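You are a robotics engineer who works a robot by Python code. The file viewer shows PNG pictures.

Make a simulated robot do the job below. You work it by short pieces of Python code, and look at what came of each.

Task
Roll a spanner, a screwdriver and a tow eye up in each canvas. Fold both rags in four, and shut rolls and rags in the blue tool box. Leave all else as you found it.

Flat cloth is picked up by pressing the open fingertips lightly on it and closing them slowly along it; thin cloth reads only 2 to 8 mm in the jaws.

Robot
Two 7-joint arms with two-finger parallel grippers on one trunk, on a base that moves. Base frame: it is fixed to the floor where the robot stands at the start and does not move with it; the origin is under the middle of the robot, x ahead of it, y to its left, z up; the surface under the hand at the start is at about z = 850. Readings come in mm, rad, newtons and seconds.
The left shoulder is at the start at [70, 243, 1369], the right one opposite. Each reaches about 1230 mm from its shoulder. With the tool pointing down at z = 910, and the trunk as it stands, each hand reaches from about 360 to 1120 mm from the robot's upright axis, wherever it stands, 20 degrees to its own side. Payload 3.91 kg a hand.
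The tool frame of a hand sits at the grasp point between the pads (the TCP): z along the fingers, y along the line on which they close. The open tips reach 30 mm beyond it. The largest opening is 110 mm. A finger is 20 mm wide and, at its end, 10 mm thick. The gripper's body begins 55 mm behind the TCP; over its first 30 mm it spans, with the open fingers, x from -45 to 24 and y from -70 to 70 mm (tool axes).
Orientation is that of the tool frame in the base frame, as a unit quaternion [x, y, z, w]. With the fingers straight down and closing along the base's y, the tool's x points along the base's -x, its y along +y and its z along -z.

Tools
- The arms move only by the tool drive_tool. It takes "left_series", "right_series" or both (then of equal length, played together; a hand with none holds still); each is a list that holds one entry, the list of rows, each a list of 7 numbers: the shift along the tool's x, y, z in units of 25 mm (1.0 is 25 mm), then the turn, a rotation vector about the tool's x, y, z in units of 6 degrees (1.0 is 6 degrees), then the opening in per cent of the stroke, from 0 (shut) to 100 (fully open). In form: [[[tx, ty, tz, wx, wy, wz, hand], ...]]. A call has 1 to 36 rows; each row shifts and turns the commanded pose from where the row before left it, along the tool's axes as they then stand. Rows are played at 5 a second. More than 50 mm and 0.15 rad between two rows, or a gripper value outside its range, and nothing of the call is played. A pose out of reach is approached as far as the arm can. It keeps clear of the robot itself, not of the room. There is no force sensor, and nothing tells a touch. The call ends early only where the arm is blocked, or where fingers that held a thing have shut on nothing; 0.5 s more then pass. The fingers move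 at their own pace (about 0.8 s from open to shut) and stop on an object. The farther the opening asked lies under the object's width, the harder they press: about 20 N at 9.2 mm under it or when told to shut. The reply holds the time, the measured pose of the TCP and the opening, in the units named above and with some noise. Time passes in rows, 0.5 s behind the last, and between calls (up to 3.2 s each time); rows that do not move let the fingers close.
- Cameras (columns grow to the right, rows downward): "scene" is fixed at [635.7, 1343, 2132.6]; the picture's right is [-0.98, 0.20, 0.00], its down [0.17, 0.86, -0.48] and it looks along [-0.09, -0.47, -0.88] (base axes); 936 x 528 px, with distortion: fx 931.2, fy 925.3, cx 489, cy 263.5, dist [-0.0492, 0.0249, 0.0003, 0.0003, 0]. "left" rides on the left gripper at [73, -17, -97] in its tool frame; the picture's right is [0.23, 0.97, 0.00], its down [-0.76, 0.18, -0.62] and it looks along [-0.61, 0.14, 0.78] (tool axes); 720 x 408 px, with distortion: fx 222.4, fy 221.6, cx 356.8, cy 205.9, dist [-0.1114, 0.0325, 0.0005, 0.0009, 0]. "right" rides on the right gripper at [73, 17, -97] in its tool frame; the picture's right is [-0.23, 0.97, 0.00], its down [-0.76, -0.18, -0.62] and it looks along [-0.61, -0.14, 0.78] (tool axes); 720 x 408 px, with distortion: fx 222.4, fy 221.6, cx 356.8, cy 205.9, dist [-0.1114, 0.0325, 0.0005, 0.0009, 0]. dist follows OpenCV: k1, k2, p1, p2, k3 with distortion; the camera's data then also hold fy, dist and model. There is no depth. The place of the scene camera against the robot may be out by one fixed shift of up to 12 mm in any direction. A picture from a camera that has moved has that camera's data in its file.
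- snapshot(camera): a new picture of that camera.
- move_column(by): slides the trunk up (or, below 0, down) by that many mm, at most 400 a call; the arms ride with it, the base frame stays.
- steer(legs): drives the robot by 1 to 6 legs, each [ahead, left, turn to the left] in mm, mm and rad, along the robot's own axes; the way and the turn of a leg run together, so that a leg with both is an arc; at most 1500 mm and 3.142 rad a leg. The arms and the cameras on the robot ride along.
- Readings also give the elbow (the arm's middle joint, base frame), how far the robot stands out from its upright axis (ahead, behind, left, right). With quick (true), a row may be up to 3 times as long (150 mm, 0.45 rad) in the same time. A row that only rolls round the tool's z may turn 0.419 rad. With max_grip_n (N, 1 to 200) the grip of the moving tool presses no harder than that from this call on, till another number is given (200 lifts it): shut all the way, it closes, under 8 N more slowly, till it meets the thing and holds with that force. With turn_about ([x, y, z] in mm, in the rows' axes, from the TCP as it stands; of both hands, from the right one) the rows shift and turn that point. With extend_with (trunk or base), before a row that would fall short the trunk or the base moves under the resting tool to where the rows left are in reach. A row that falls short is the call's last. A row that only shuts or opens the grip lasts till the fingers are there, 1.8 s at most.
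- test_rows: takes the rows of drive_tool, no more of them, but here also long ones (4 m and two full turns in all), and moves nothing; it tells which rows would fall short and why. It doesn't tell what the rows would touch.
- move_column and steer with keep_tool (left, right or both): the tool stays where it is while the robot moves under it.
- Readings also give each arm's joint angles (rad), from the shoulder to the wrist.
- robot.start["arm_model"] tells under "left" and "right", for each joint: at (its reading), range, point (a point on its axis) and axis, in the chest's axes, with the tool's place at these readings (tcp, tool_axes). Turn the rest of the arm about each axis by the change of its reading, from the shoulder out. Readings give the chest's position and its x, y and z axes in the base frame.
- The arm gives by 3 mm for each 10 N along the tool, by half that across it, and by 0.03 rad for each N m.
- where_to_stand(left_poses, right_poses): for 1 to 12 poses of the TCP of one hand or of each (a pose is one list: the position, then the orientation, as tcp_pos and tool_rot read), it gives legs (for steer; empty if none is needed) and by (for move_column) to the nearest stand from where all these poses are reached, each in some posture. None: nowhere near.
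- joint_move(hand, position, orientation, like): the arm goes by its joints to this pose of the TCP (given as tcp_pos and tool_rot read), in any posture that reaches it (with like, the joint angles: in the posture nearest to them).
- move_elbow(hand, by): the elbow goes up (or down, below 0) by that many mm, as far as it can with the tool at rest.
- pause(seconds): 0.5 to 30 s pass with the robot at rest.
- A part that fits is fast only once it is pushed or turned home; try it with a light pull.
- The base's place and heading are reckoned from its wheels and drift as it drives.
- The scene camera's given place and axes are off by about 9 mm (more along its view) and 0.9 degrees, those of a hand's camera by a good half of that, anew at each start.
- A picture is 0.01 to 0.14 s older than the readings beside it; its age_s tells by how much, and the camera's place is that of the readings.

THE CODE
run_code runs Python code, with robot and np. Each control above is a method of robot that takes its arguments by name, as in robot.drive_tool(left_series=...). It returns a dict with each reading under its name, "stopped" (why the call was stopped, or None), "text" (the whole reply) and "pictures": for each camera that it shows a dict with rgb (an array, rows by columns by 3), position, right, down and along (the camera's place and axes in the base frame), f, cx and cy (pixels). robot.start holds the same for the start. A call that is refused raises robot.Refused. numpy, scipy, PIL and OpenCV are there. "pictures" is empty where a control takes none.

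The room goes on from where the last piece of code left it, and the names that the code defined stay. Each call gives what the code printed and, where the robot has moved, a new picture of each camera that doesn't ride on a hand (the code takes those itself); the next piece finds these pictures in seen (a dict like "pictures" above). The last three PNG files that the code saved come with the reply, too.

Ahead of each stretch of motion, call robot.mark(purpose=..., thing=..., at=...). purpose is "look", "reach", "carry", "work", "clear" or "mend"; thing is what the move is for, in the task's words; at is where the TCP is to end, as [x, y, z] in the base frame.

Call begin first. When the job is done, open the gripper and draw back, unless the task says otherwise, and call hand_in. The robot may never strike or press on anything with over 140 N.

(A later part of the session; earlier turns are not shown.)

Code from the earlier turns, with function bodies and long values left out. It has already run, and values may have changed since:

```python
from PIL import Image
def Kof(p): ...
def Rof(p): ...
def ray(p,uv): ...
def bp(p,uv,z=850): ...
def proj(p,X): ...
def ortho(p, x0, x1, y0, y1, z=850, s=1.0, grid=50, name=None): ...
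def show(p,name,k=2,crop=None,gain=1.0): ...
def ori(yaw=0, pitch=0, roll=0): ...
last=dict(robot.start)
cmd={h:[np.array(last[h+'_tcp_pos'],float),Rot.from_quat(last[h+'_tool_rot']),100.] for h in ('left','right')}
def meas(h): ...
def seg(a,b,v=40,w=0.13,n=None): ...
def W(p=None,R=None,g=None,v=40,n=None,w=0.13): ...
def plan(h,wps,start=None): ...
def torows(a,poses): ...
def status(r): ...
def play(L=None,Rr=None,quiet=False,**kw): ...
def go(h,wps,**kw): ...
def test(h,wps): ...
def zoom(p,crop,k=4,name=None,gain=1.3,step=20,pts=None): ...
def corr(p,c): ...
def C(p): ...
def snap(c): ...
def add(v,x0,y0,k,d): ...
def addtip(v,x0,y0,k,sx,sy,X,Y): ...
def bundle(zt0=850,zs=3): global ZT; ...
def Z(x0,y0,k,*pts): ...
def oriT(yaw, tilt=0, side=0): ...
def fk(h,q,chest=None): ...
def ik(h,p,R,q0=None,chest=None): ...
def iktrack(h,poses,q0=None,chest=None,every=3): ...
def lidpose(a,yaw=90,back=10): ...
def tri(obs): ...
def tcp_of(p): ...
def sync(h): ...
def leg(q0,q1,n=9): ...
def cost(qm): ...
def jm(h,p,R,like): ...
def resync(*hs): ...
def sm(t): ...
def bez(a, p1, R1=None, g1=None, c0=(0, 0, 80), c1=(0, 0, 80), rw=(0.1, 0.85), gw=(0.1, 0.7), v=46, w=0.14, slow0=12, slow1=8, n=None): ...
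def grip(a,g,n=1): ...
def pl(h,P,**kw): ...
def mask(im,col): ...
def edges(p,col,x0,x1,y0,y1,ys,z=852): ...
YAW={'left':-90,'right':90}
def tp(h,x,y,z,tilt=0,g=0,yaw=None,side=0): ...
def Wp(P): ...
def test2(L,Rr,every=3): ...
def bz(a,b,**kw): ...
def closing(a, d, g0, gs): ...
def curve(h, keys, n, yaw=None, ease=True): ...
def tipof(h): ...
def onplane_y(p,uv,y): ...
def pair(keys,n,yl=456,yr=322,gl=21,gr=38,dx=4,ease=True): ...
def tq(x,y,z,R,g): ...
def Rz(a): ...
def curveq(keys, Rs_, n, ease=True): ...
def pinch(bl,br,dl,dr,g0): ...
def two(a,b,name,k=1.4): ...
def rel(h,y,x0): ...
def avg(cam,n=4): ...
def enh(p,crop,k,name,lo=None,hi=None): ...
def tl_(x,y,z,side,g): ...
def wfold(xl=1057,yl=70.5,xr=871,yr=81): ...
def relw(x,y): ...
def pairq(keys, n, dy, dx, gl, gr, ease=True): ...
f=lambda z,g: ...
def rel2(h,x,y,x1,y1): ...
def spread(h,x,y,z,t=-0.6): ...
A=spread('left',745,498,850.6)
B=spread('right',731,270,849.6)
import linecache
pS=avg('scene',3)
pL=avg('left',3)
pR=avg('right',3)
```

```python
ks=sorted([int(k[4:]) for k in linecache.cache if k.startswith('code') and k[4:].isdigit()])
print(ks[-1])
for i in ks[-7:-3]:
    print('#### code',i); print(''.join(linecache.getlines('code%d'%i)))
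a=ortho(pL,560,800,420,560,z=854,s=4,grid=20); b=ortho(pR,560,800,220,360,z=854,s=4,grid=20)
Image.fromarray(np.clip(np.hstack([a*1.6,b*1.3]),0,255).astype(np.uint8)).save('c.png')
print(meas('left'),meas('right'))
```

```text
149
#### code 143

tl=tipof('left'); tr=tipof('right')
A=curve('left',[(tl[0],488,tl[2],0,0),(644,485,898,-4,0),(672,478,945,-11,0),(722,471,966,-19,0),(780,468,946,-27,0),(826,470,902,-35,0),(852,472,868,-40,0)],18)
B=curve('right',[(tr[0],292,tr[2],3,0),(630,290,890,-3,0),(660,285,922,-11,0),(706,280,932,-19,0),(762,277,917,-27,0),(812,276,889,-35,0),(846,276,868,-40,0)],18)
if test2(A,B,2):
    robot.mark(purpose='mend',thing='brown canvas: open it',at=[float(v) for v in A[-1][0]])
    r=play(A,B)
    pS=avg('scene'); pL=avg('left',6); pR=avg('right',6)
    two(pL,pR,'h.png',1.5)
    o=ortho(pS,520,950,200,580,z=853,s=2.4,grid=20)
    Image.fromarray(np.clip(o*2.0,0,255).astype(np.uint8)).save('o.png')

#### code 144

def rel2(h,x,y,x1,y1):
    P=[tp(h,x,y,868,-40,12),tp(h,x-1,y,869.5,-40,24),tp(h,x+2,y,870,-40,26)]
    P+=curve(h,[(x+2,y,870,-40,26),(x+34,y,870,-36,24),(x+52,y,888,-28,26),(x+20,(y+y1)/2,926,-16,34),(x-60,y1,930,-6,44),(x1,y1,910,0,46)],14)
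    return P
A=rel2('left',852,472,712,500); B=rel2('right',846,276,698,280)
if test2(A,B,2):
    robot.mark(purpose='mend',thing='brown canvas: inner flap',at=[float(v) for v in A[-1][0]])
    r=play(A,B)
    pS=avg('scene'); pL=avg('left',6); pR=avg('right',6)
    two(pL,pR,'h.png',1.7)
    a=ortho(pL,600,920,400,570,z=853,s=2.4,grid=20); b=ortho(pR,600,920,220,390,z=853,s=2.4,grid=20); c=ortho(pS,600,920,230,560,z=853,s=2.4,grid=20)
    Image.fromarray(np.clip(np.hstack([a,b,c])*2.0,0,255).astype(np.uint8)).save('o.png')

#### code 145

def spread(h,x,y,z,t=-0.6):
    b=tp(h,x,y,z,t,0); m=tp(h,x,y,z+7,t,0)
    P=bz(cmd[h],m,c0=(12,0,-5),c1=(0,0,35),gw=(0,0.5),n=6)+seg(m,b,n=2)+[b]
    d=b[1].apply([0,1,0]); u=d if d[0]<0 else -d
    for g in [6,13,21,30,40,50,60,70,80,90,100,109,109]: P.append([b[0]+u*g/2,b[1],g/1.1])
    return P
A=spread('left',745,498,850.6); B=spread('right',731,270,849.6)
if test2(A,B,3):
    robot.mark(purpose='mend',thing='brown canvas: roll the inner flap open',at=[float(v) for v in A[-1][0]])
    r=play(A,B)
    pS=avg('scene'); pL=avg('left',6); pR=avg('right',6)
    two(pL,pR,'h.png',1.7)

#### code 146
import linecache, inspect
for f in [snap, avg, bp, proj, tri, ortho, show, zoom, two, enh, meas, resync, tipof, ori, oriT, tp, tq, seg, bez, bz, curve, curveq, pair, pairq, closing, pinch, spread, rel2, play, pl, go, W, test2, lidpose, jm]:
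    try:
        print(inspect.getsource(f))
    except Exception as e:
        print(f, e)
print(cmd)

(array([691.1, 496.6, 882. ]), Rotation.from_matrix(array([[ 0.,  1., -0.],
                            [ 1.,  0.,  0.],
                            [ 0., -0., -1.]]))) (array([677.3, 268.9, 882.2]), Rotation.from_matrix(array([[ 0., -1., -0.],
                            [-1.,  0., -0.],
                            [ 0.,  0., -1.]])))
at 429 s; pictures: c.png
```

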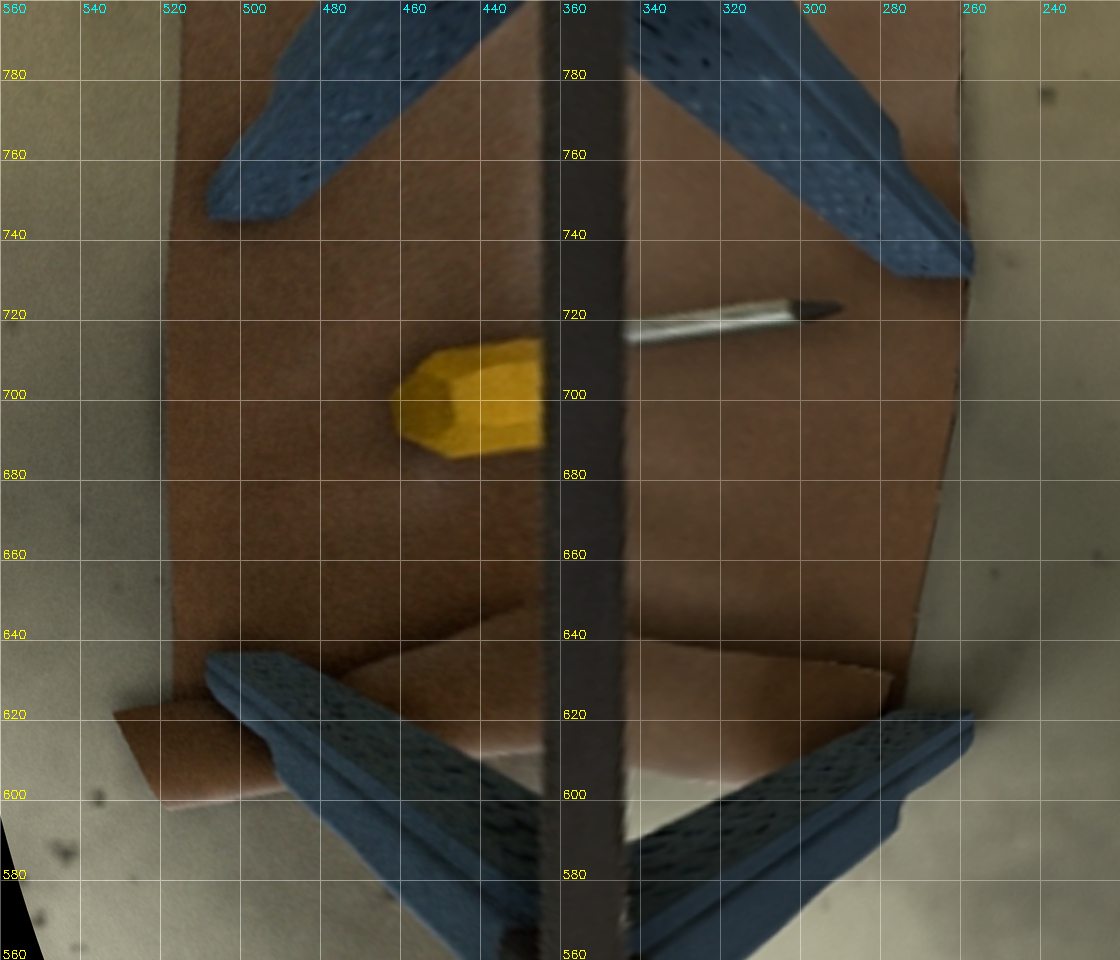

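```python
def spread2(h,x,y,z,zl,t=-0.6):
    s=tipof(h)
    P=[tp(h,s[0],s[1],s[2]+7,t,105)]
    P+=curve(h,[(s[0],s[1],s[2]+7,t,105),(s[0]-8,s[1]+(y-s[1])*.15,zl,t,55),(x+4,s[1]+(y-s[1])*.7,zl-2,t,0),(x,y,z+6,t,0)],6,ease=False)
    b=tp(h,x,y,z,t,0)
    P+=[tp(h,x,y,z+2,t,0),b]
    d=b[1].apply([0,1,0]); u=d if d[0]<0 else -d
    for g in [6,13,21,30,40,50,60,70,80,90,100,109]: P.append([b[0]+u*g/2,b[1],g/1.1])
    return P
A=spread2('left',662,476,850.8,872); B=spread2('right',660,312,849.8,876)
if test2(A,B,3):
    robot.mark(purpose='mend',thing='brown canvas: stroke the hem open',at=[float(v) for v in A[-1][0]])
    r=play(A,B)
    pS=avg('scene'); pL=avg('left',4); pR=avg('right',4)
    two(pL,pR,'h.png',1.5)
    a=ortho(pL,500,760,400,560,z=853,s=3.5,grid=20); b=ortho(pR,500,760,220,380,z=853,s=3.5,grid=20)
    Image.fromarray(np.clip(np.hstack([a*1.6,b*1.3]),0,255).astype(np.uint8)).save('c.png')
```

```text
every row is in reach
t=433.2 stopped=None
 left: [607.3 475.  881.7] err [-0.5 -1.   0.3] 0.6deg w=108.5 q=[0.972, 1.131, -1.604, 2.297, 0.983, -1.323, -0.332] el=[415.0, 916.0, 1218.0]
 right: [605.8 311.7 882.1] err [-0.  -0.3  1.7] 0.4deg w=109.4 q=[1.417, 0.234, -2.042, 2.046, 1.183, -1.206, 0.354] el=[725.0, -136.0, 1269.0]
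at 433 s; pictures: scene, h.png, c.png
```

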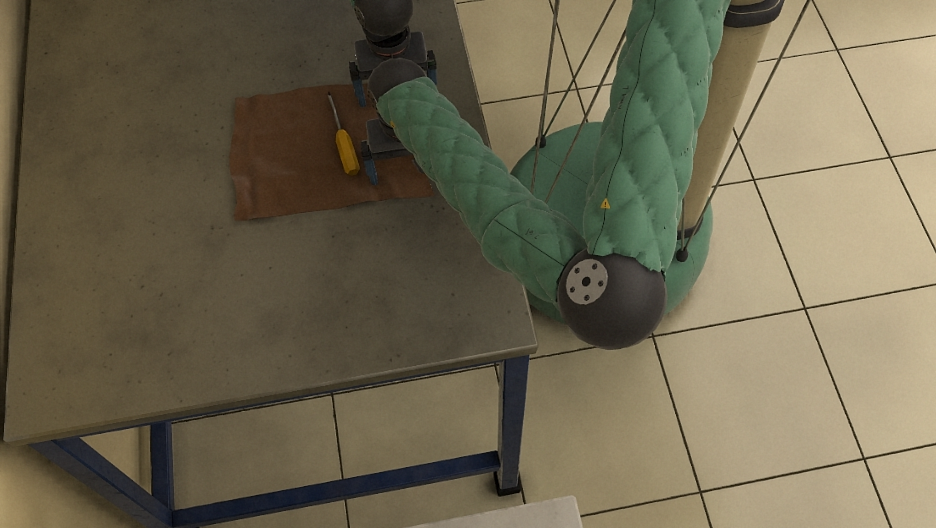

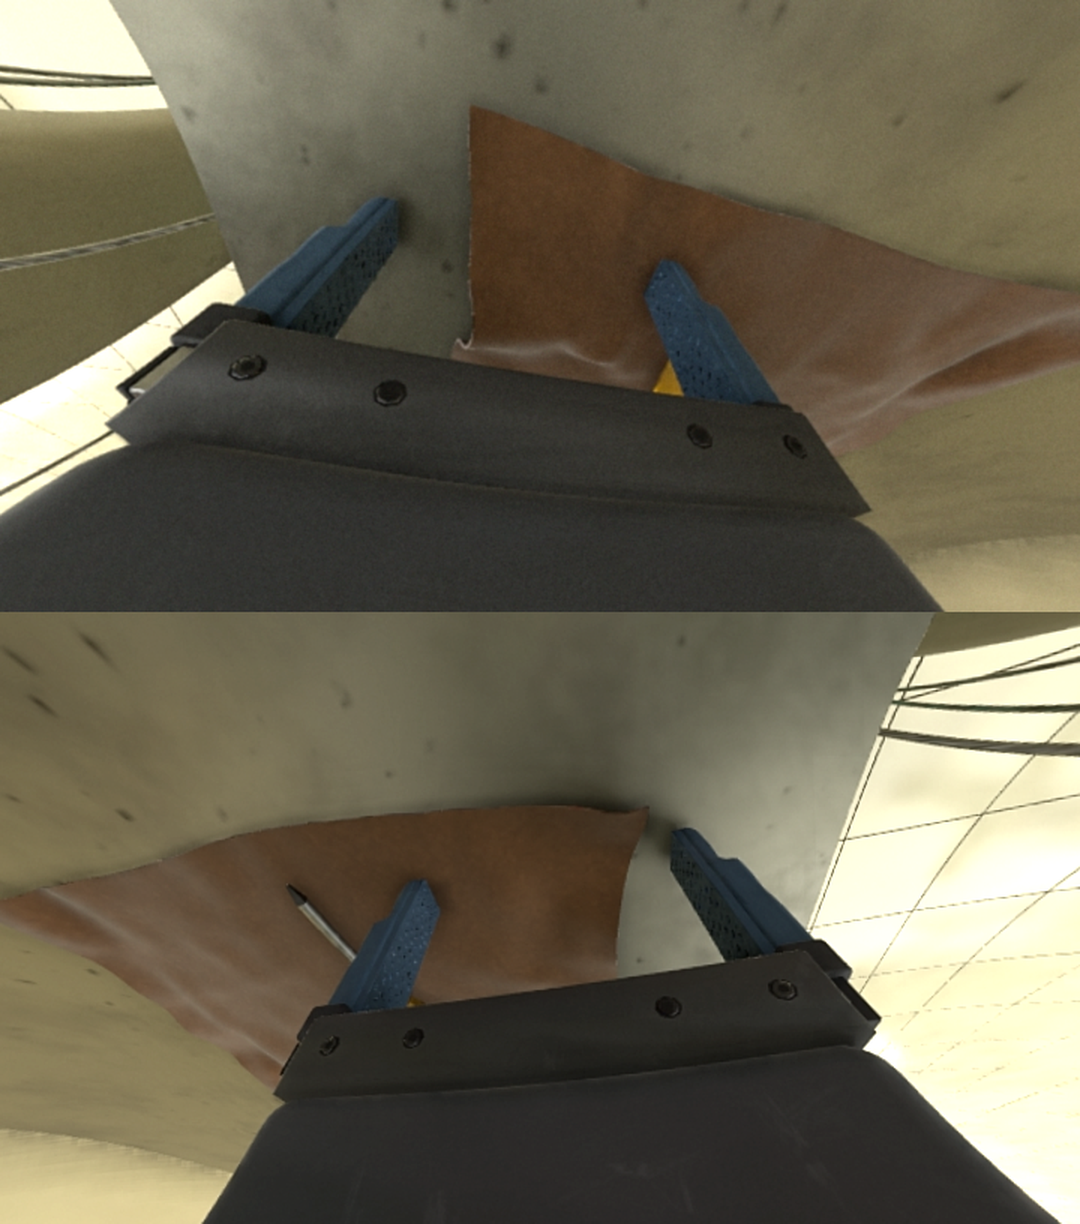

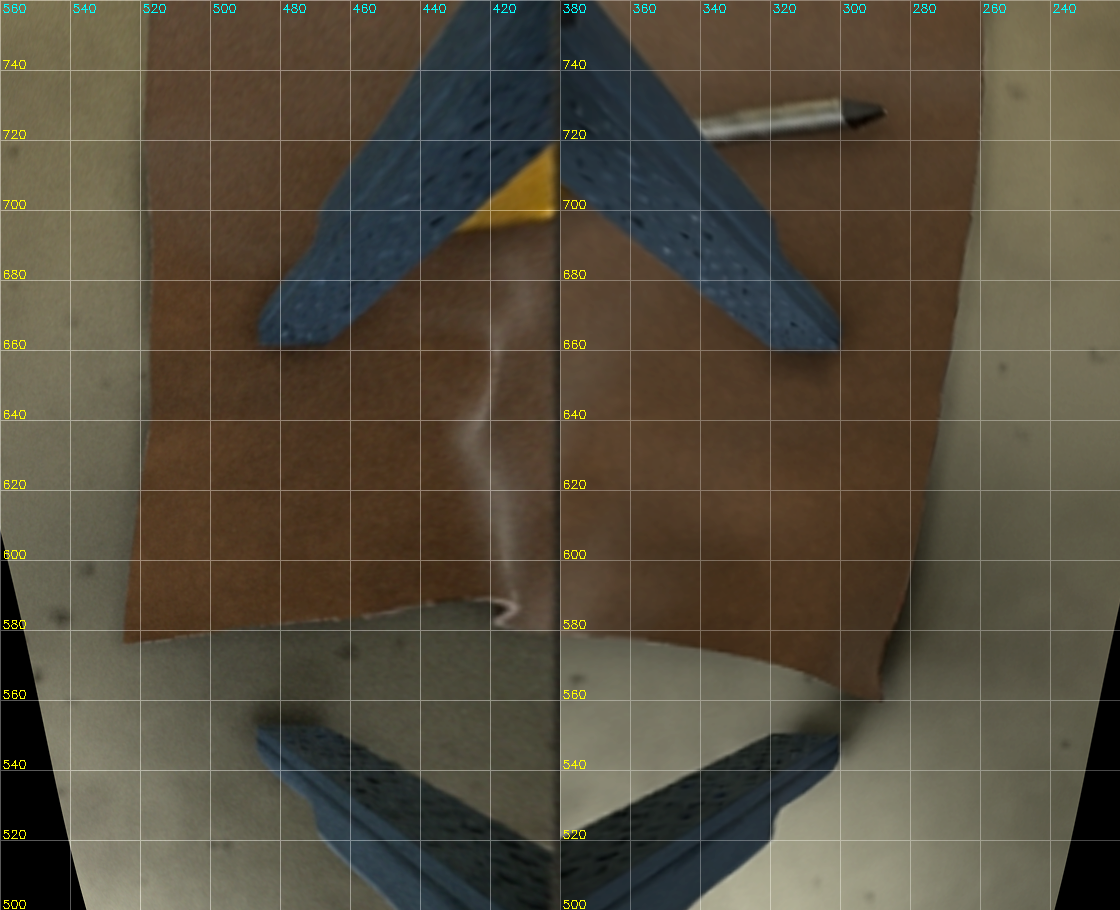

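```python
resync()
A=bz(cmd['left'],tp('left',612,545,945,0,44),c0=(0,0,60),c1=(0,-30,-10),slow0=8,slow1=8,gw=(0.3,0.9))
mid=tp('right',668,-262,1000,0,44,yaw=97)
B=bz(cmd['right'],mid,c0=(0,0,240),c1=(0,120,110),slow0=8,slow1=14,gw=(0.2,0.7))
T=np.array([p[0]+p[1].apply([0,0,30]) for p in B]); print(np.round(T))
if test2(A,B,3):
    robot.mark(purpose='mend',thing='spanner: fetch it from the box',at=[668,-270,887])
    r=play(A,B)
    pS=avg('scene'); pL=avg('left',4); pR=avg('right',6); pRb1=pR
    two(pL,pR,'h.png',1.5)
    o=ortho(pR,540,860,-460,-80,z=860,s=3,grid=20); Image.fromarray(np.clip(o*1.5,0,255).astype(np.uint8)).save('o.png')
    o=ortho(pS,540,920,220,560,z=853,s=2.6,grid=20); Image.fromarray(np.clip(o*2.0,0,255).astype(np.uint8)).save('s.png')
```

```text
[[ 606.  311.  866.]
 [ 606.  305.  902.]
 [ 609.  286.  942.]
 [ 613.  257.  977.]
 [ 618.  222. 1004.]
 [ 623.  182. 1025.]
 [ 628.  141. 1041.]
 [ 633.   97. 1052.]
 [ 639.   53. 1060.]
 [ 644.    9. 1064.]
 [ 649.  -36. 1065.]
 [ 654.  -80. 1062.]
 [ 659. -125. 1057.]
 [ 663. -168. 1047.]
 [ 666. -211. 1032.]
 [ 668. -246. 1013.]
 [ 668. -262. 1000.]]
every row is in reach
t=437.6 stopped=None
 left: [610.9 545.2 974.5] err [-1.1  0.2 -0.5] 0.2deg w=43.9 q=[1.068, 1.325, -1.529, 2.365, 1.154, -1.347, -0.485] el=[346.0, 957.0, 1291.0]
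 right: [ 667.  -262.7 1029.2] err [-1.  -0.7 -0.8] 0.5deg w=44.3 q=[1.754, 1.454, -2.094, 2.22, 1.374, -1.279, -0.895] el=[297.0, -577.0, 1369.0]
at 438 s; pictures: scene, h.png, o.png, s.png
```

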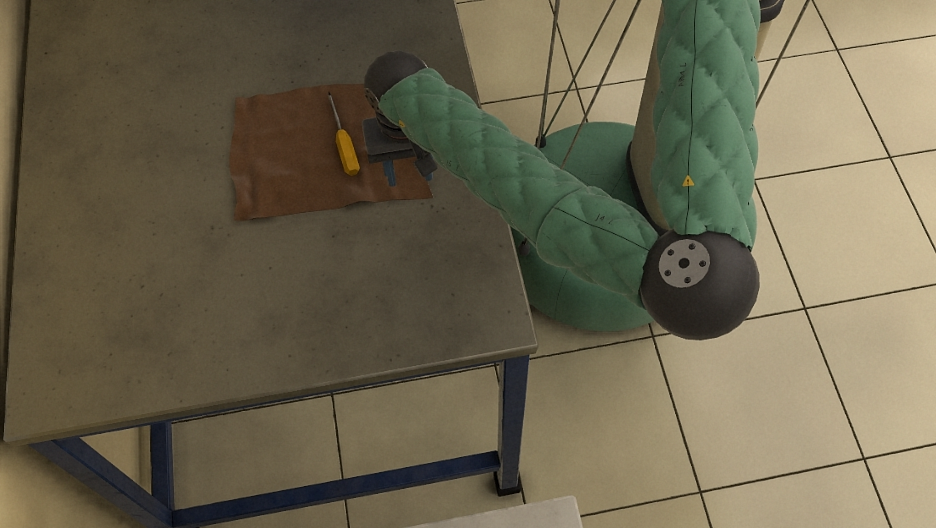

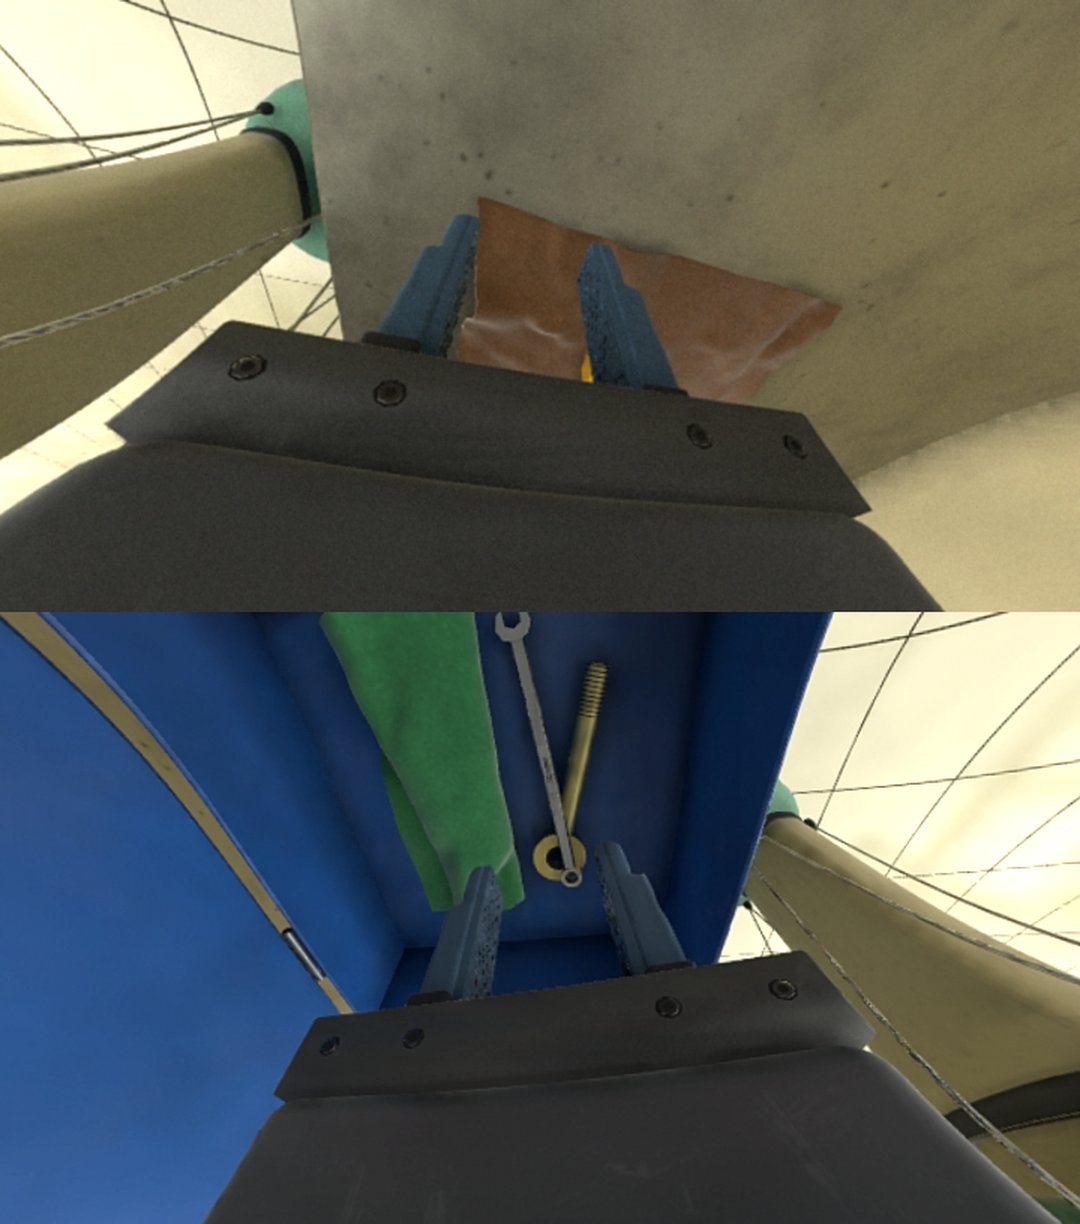

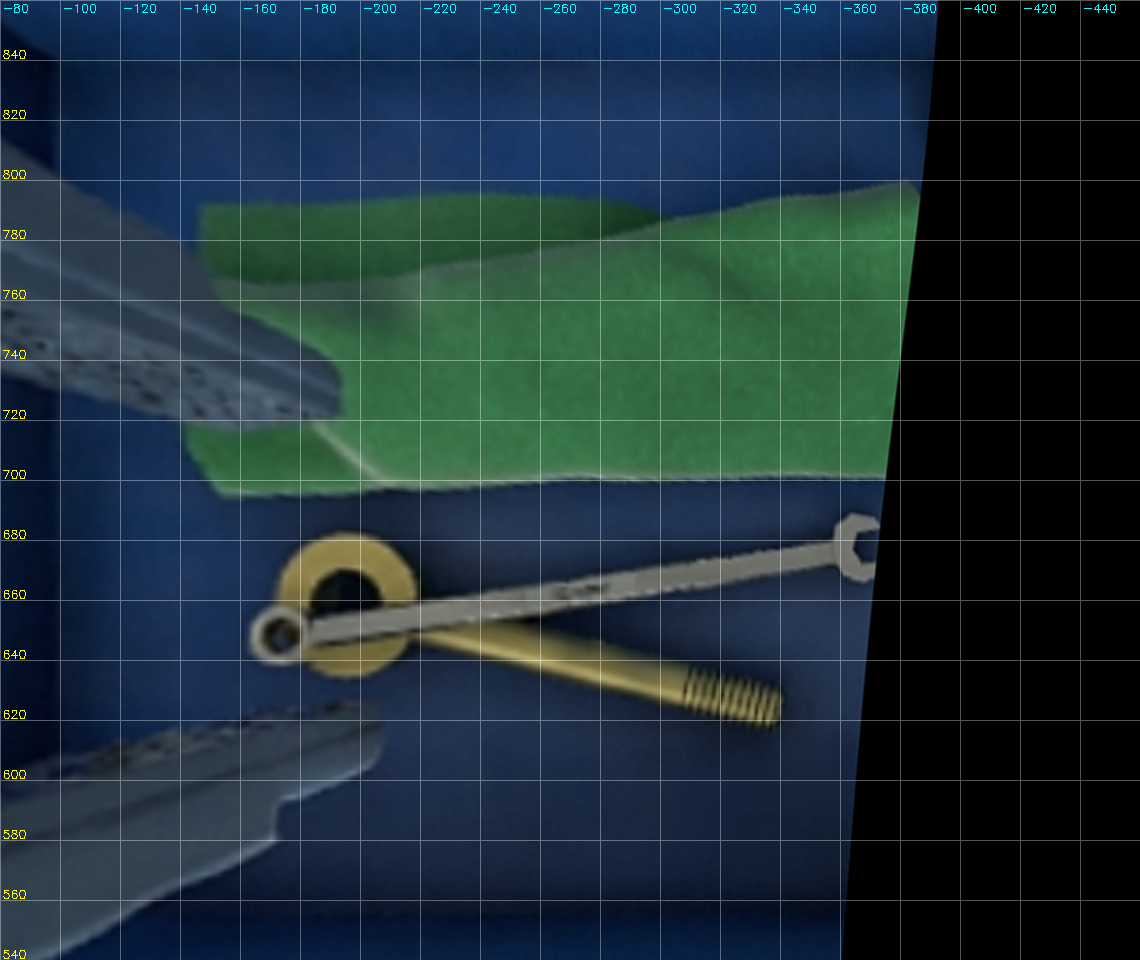

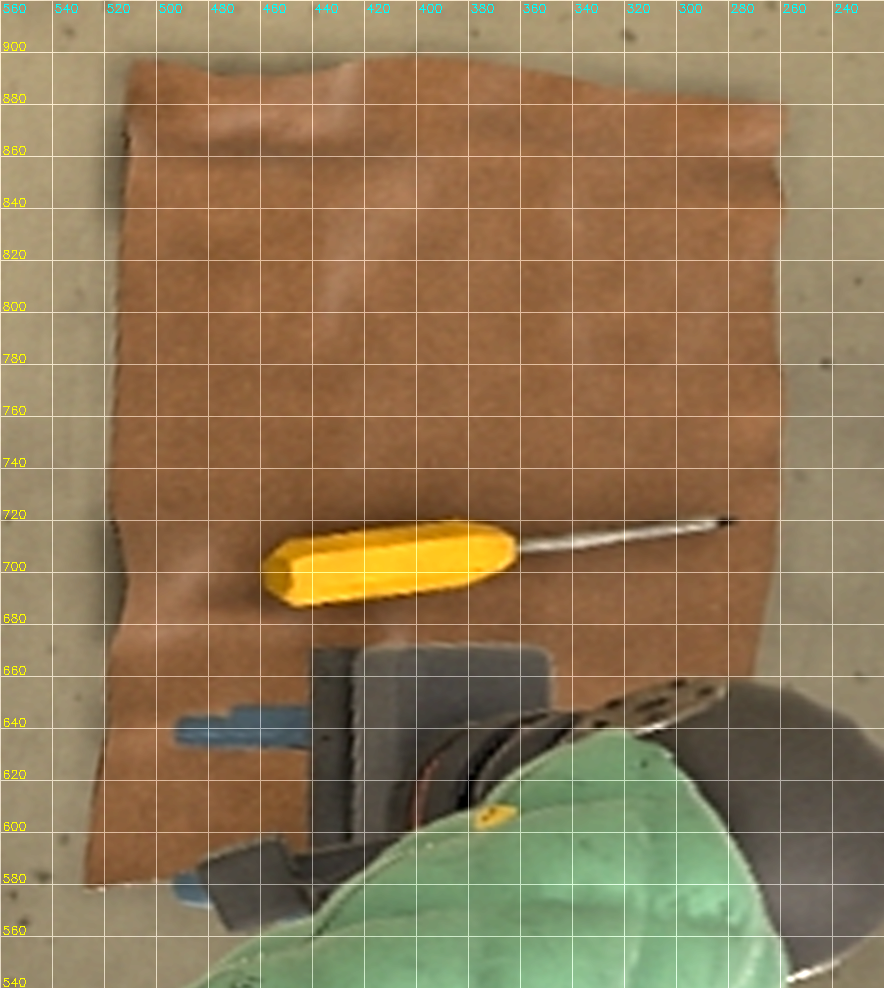

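```python
b=tp('right',666.8,-290,884,0,21,yaw=99)
B=bz(cmd['right'],b,c0=(0,-18,-25),c1=(0,0,50),slow0=18,slow1=8,gw=(0,0.6))
robot.mark(purpose='mend',thing='spanner: grasp it',at=[666.8,-290,888])
r=play(None,B)
pR=avg('right',6); pRb2=pR
show(pR,'h.png',1.8,gain=1.5)
o=ortho(pR,600,740,-380,-150,z=866,s=5,grid=10); Image.fromarray(np.clip(o*1.6,0,255).astype(np.uint8)).save('o.png')
```

```text
t=439.2 stopped=None
 left: [610.8 545.2 974.5] err [-1.2  0.2 -0.5] 0.2deg w=43.9 q=[1.068, 1.325, -1.529, 2.365, 1.154, -1.347, -0.485] el=[346.0, 957.0, 1291.0]
 right: [ 665.7 -290.2  912.7] err [-1.1 -0.2 -1.3] 0.5deg w=21.2 q=[1.569, 1.403, -2.142, 2.1, 1.25, -1.073, -0.946] el=[322.0, -571.1, 1350.0]
at 439 s; pictures: scene, h.png, o.png
```

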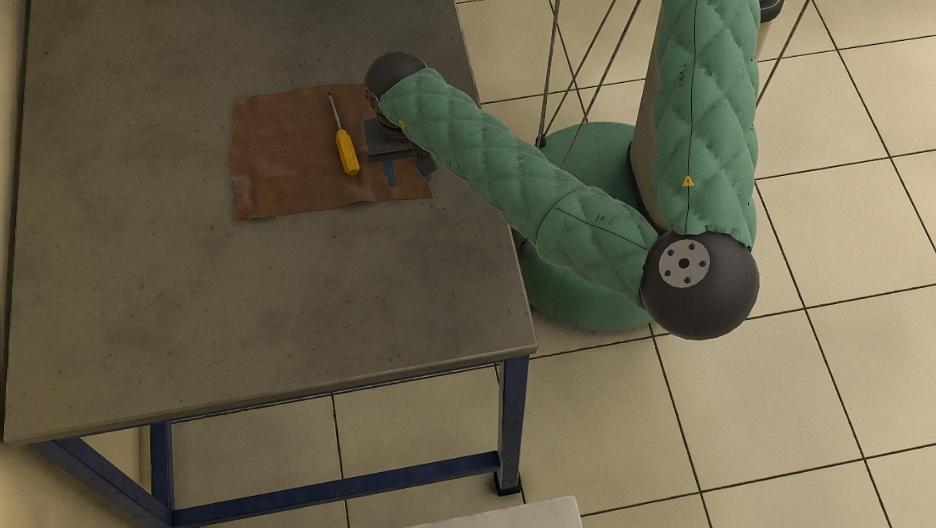

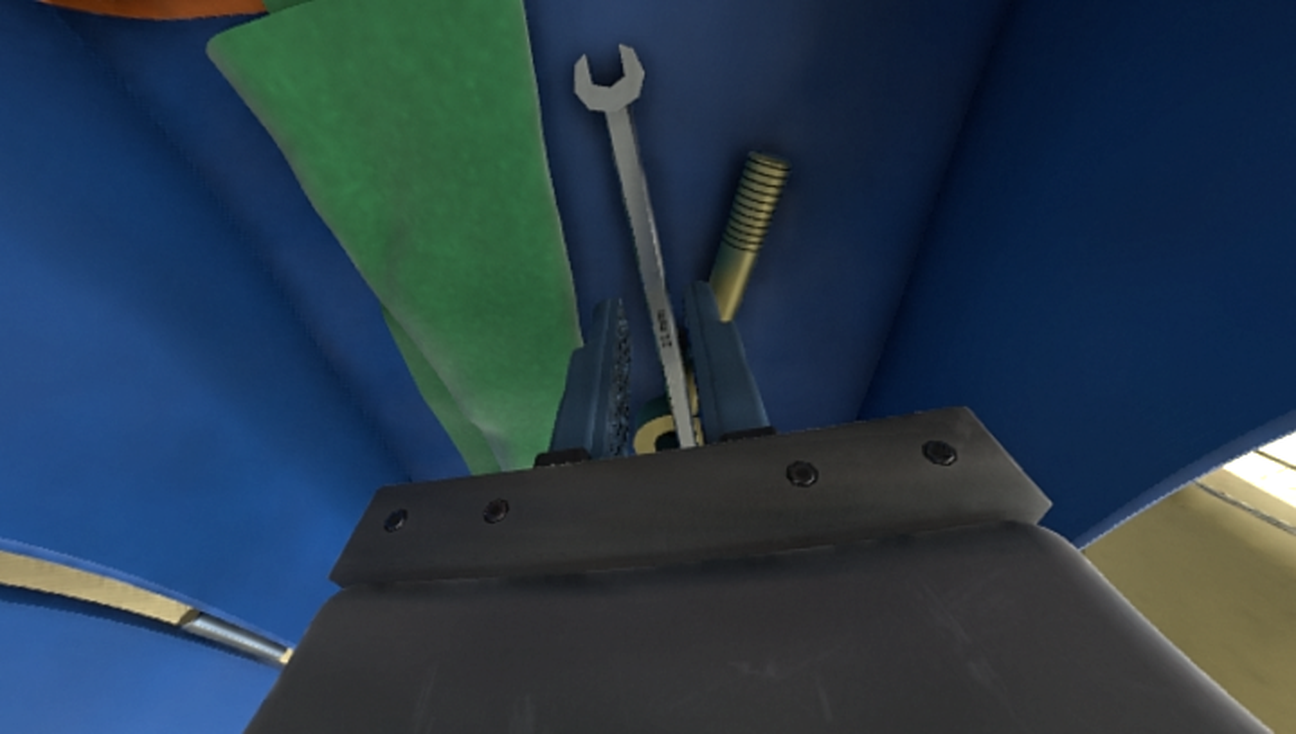

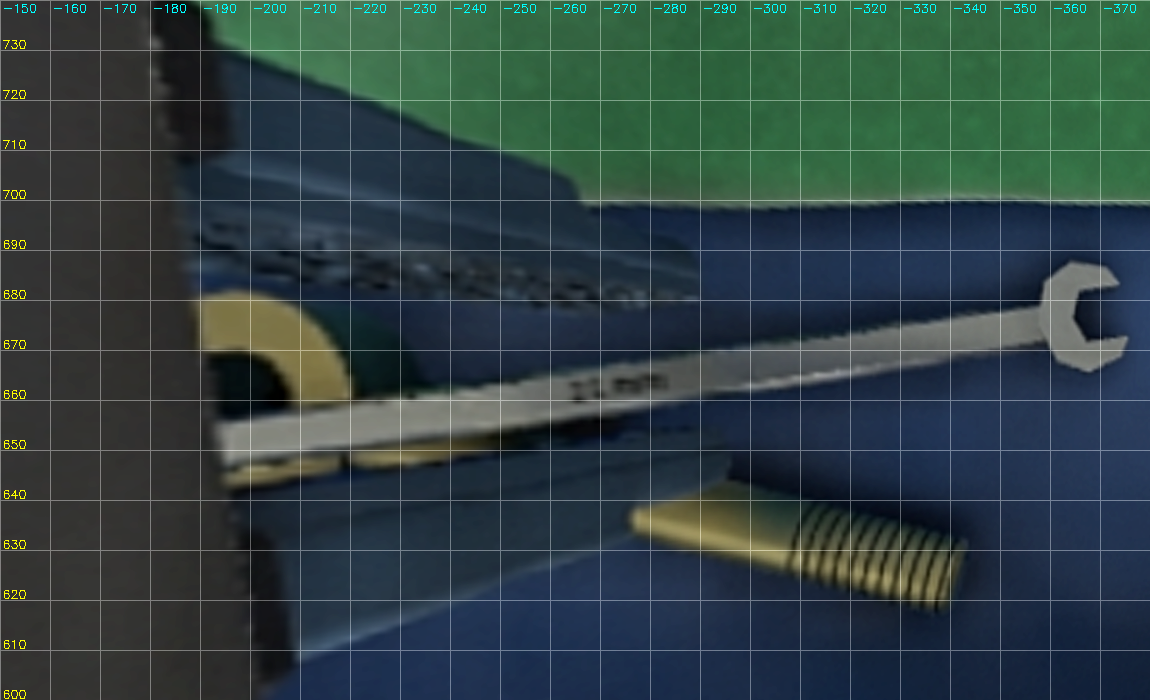

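```python
b=tp('right',667.6,-290,862.3,0,21,yaw=99)
c=[b[0]+[-1.2,0,0],b[1],0]
r=play(None,seg(cmd['right'],b,n=3)+[b,c,c],max_grip_n=35)
if last['right_gripper_width']>5:
    robot.mark(purpose='mend',thing='spanner: lay it on the brown canvas',at=[677,379,884])
    P=[[c[0]+[0,0,dz],c[1],0] for dz in (4,12,28,52)]
    r=play(None,P)
pR=avg('right',4); show(pR,'h.png',1.8,gain=1.5)
```

```text
t=440.6 stopped=None
 left: [610.9 545.2 974.4] err [-1.1  0.2 -0.6] 0.2deg w=43.9 q=[1.068, 1.325, -1.529, 2.365, 1.154, -1.347, -0.485] el=[346.0, 957.0, 1291.0]
 right: [ 665.4 -289.7  891.4] err [-1.   0.3 -0.9] 0.4deg w=9.4 q=[1.534, 1.381, -2.147, 2.077, 1.23, -1.038, -0.932] el=[333.0, -568.0, 1345.0]
t=442.0 stopped=None
 left: [611.3 545.2 974.3] err [-0.7  0.2 -0.7] 0.2deg w=43.9 q=[1.068, 1.323, -1.529, 2.365, 1.154, -1.347, -0.487] el=[347.0, 957.0, 1290.0]
 right: [ 665.7 -289.9  943.7] err [-0.7  0.1 -0.6] 0.4deg w=9.4 q=[1.581, 1.435, -2.087, 2.131, 1.279, -1.136, -0.963] el=[307.0, -574.0, 1353.0]
at 442 s; pictures: scene, h.png
```

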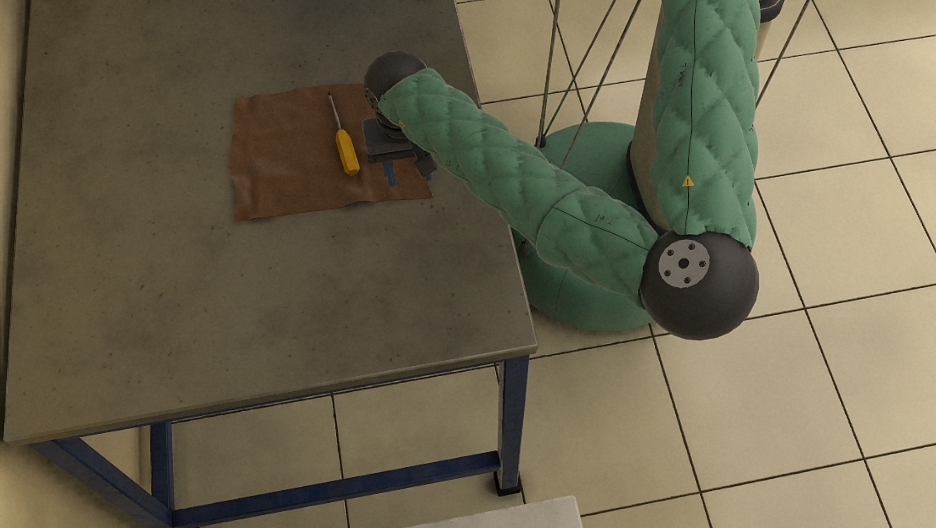

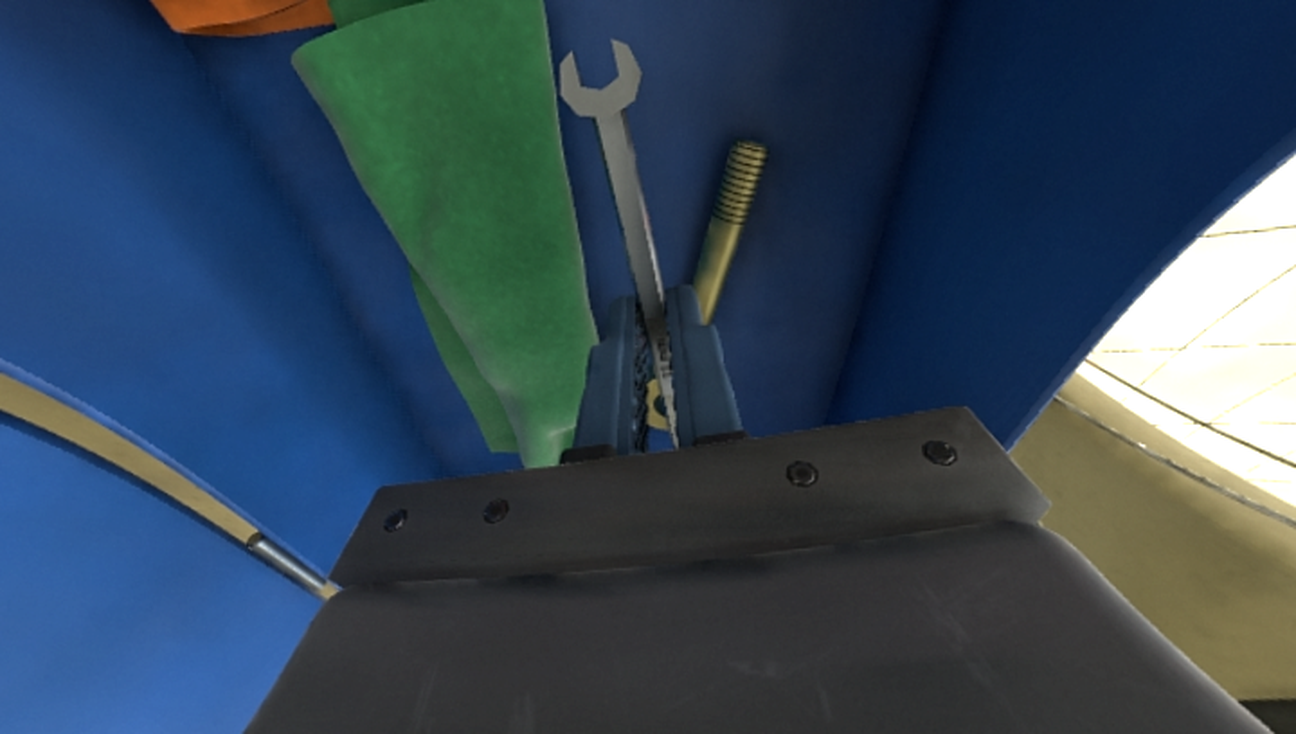

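```python
b=tp('right',675.5,379,857,0,0,yaw=93,side=-6)
B=bz(cmd['right'],b,c0=(0,0,235),c1=(0,-60,230),slow0=24,slow1=5,v=44)
T=np.array([p[0]+p[1].apply([0,0,30]) for p in B]); print(np.round(T))
```

```text
[[ 666. -285.  951.]
 [ 667. -264.  988.]
 [ 667. -232. 1017.]
 [ 668. -195. 1037.]
 [ 668. -154. 1050.]
 [ 669. -112. 1058.]
 [ 670.  -69. 1062.]
 [ 670.  -27. 1063.]
 [ 671.   16. 1061.]
 [ 672.   59. 1056.]
 [ 672.  101. 1048.]
 [ 673.  142. 1038.]
 [ 673.  183. 1025.]
 [ 674.  223. 1009.]
 [ 674.  261.  989.]
 [ 675.  297.  966.]
 [ 675.  330.  938.]
 [ 675.  357.  905.]
 [ 675.  372.  877.]
 [ 675.  377.  863.]
 [ 676.  379.  857.]]
at 442 s; pictures: none, as the robot has not moved
```

```python
if test2([cmd['left']],B,3):
    r=play(None,B)
    pR=avg('right',4); pL=avg('left',4); two(pL,pR,'h.png',1.5)
```

```text
every row is in reach
t=447.4 stopped=None
 left: [611.  546.7 974. ] err [-1.   1.7 -1. ] 0.3deg w=43.9 q=[1.077, 1.321, -1.534, 2.375, 1.152, -1.354, -0.475] el=[348.0, 957.0, 1290.0]
 right: [675.4 381.8 886.7] err [-0.1 -0.3 -0.1] 0.3deg w=9.4 q=[1.415, 0.098, -1.981, 1.808, 1.316, -1.306, 0.173] el=[733.0, -62.0, 1270.0]
at 447 s; pictures: scene, h.png
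```

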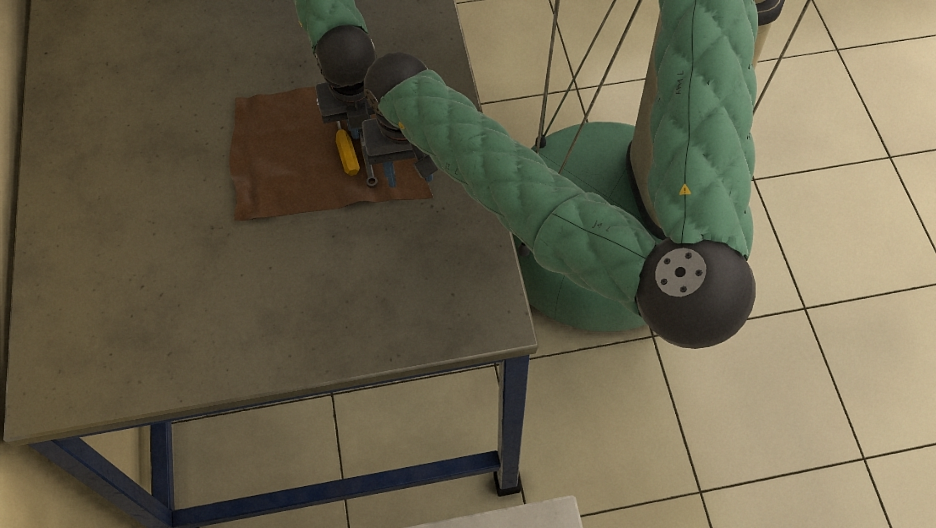

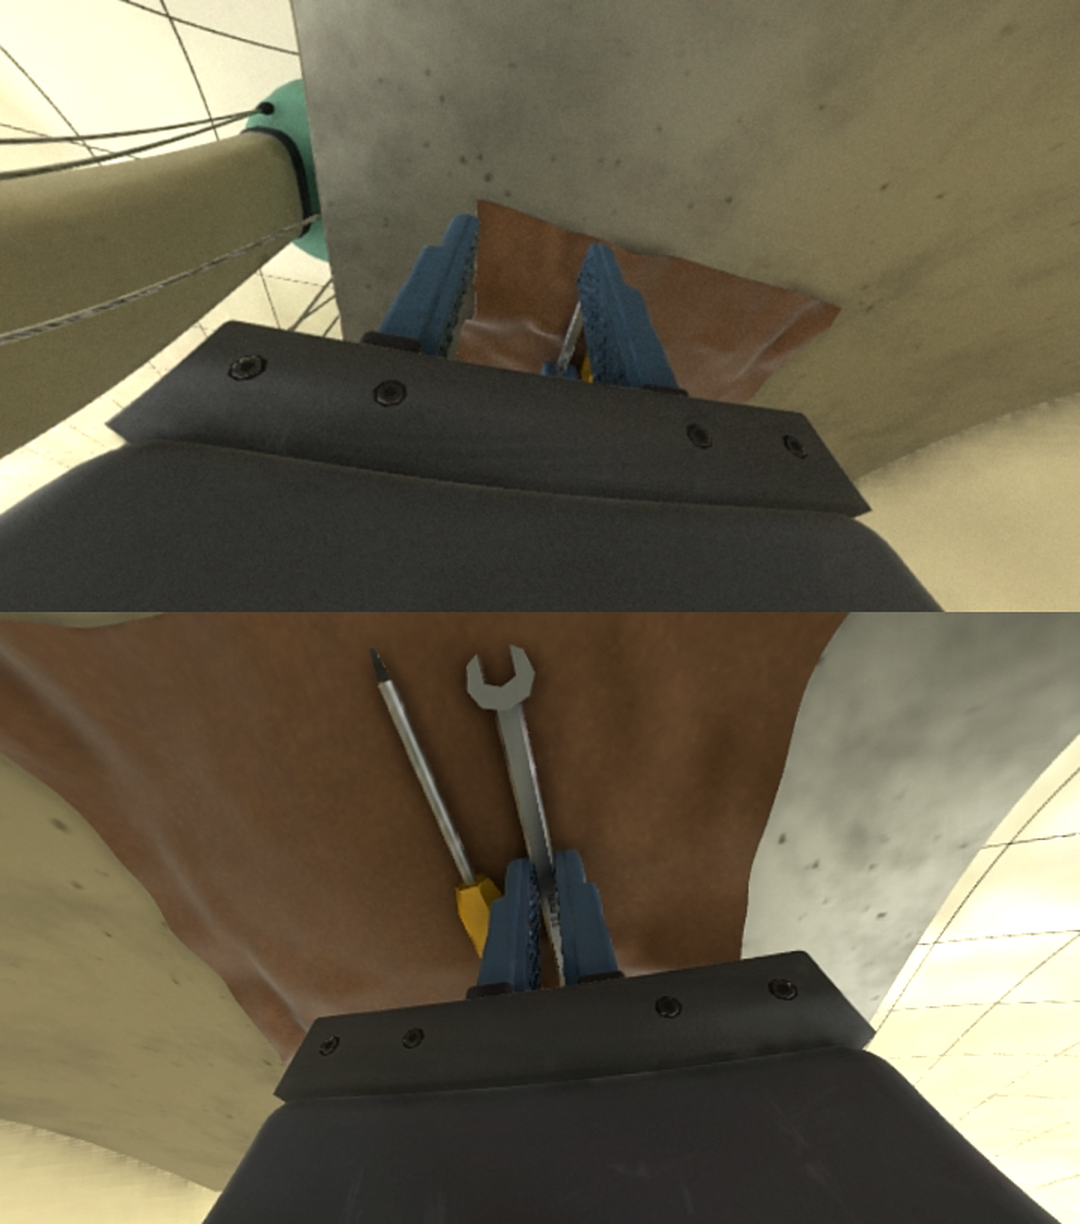

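```python
print(robot.start['arm_model']['right'].keys() if isinstance(robot.start['arm_model']['right'],dict) else robot.start['arm_model']['right'])
try: print([j['range'] for j in robot.start['arm_model']['right']['joints']])
except Exception as e: print(e)
K=[(676,379,880,0,18,93,-5),(674,350,960,0,24,75,-2),(668,225,1030,0,34,38,0),(660,45,1062,0,36,-5,0),(652,-135,1058,0,36,-52,0),(648,-232,1020,0,36,-90,0),(647,-249,960,0,36,-104,0)]
P0=[tp('right',677,379,853.8,0,0,yaw=93,side=-6),tp('right',676,379,853.8,0,18,yaw=93,side=-6),tp('right',676,379,853.8,0,18,yaw=93,side=-6),tp('right',676,379,862,0,18,yaw=93,side=-6),tp('right',676,379,880,0,18,yaw=93,side=-5)]
P1=curve('right',K,29,ease=False)
allp=P0+P1
print([ (round(float(np.linalg.norm(b[0]-a[0]))),round(float((a[1].inv()*b[1]).magnitude()),3)) for a,b in zip(allp[:-1],allp[1:])])
r=robot.test_rows(right_series=[torows(cmd['right'],allp)]); print(r['text'])
```

```text
dict_keys(['at', 'range', 'point', 'axis', 'slides', 'tcp', 'tool_axes'])
'joints'
[(1, 0.0), (0, 0.0), (8, 0.0), (18, 0.017), (17, 0.042), (17, 0.057), (17, 0.07), (19, 0.079), (21, 0.087), (25, 0.108), (28, 0.131), (31, 0.145), (34, 0.15), (35, 0.146), (36, 0.149), (37, 0.154), (38, 0.158), (39, 0.161), (40, 0.164), (40, 0.172), (39, 0.176), (37, 0.173), (34, 0.164), (30, 0.155), (26, 0.159), (22, 0.153), (19, 0.133), (16, 0.102), (14, 0.074), (13, 0.067), (13, 0.056), (13, 0.041), (13, 0.019)]
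every row is in reach
at 447 s; pictures: scene
```

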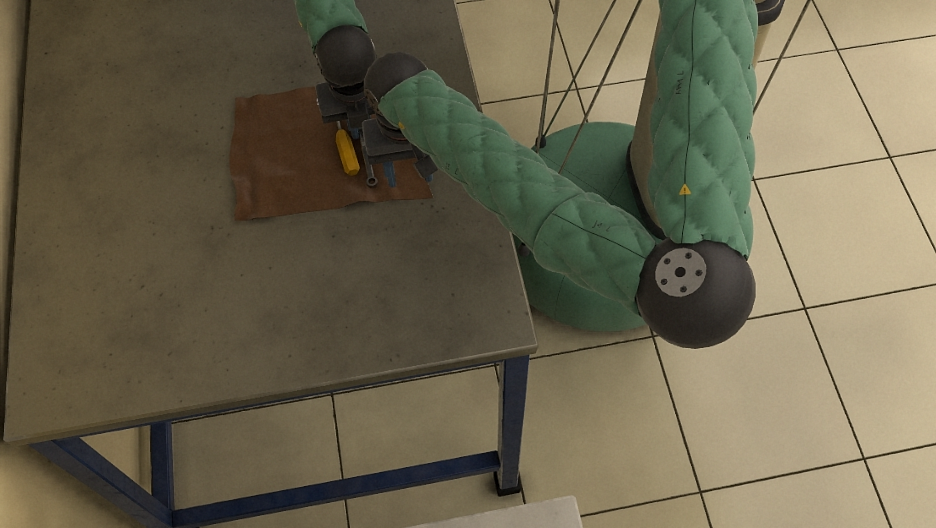

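```python
def retime(start,D,v=46,w=0.143,slow0=14,slow1=10,n=None):
    D=[start]+D
    ds=np.array([np.linalg.norm(b[0]-a[0]) for a,b in zip(D[:-1],D[1:])]); da=np.array([(a[1].inv()*b[1]).magnitude() for a,b in zip(D[:-1],D[1:])])
    s=np.r_[0,np.cumsum(ds)]; vl=np.minimum(v,np.minimum(slow0+1.0*s,slow1+0.8*(s[-1]-s)))
    T=np.r_[0,np.cumsum(np.maximum(ds/vl[1:],da/w))]
    n=n or int(np.ceil(T[-1])); idx=np.searchsorted(T,np.linspace(0,T[-1],n+1)[1:]-1e-9)
    return [D[min(i,len(D)-1)] for i in idx]
P1=retime(P0[-1],curve('right',K,1500,ease=False),slow0=25,slow1=16)
allp=P0+P1; print(len(allp),max((a[1].inv()*b[1]).magnitude() for a,b in zip(allp[:-1],allp[1:])))
print(robot.start['arm_model']['right']['range'])
robot.mark(purpose='mend',thing='tow eye: fetch it from the box',at=[647,-249,887])
r=play(None,allp)
pS=avg('scene'); pR=avg('right',6); pRb3=pR
show(pR,'h.png',1.8,gain=1.5)
o=ortho(pR,560,760,-380,-140,z=866,s=4.5,grid=10); Image.fromarray(np.clip(o*1.6,0,255).astype(np.uint8)).save('o.png')
o=ortho(pS,540,920,220,560,z=853,s=2.6,grid=20); Image.fromarray(np.clip(o*2.0,0,255).astype(np.uint8)).save('s.png')
```

```text
30 0.14501599150602107
[[-1.15192, 2.96706], [-0.40143, 2.56563], [-2.56563, 2.56563], [0.03491, 2.51327], [-2.86234, 2.86234], [-2.00713, 2.00713], [-3.00197, 3.00197]]
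t=453.8 stopped=None
 left: [611.3 545.1 974.4] err [-0.7  0.1 -0.6] 0.2deg w=43.9 q=[1.075, 1.325, -1.534, 2.367, 1.155, -1.347, -0.485] el=[347.0, 957.0, 1290.0]
 right: [ 646.5 -251.2  988.8] err [-0.5 -2.2 -1.2] 0.3deg w=36.4 q=[1.414, 1.459, -1.829, 2.243, 1.283, -1.251, 2.649] el=[294.0, -577.0, 1345.0]
at 454 s; pictures: scene, h.png, o.png, s.png
```

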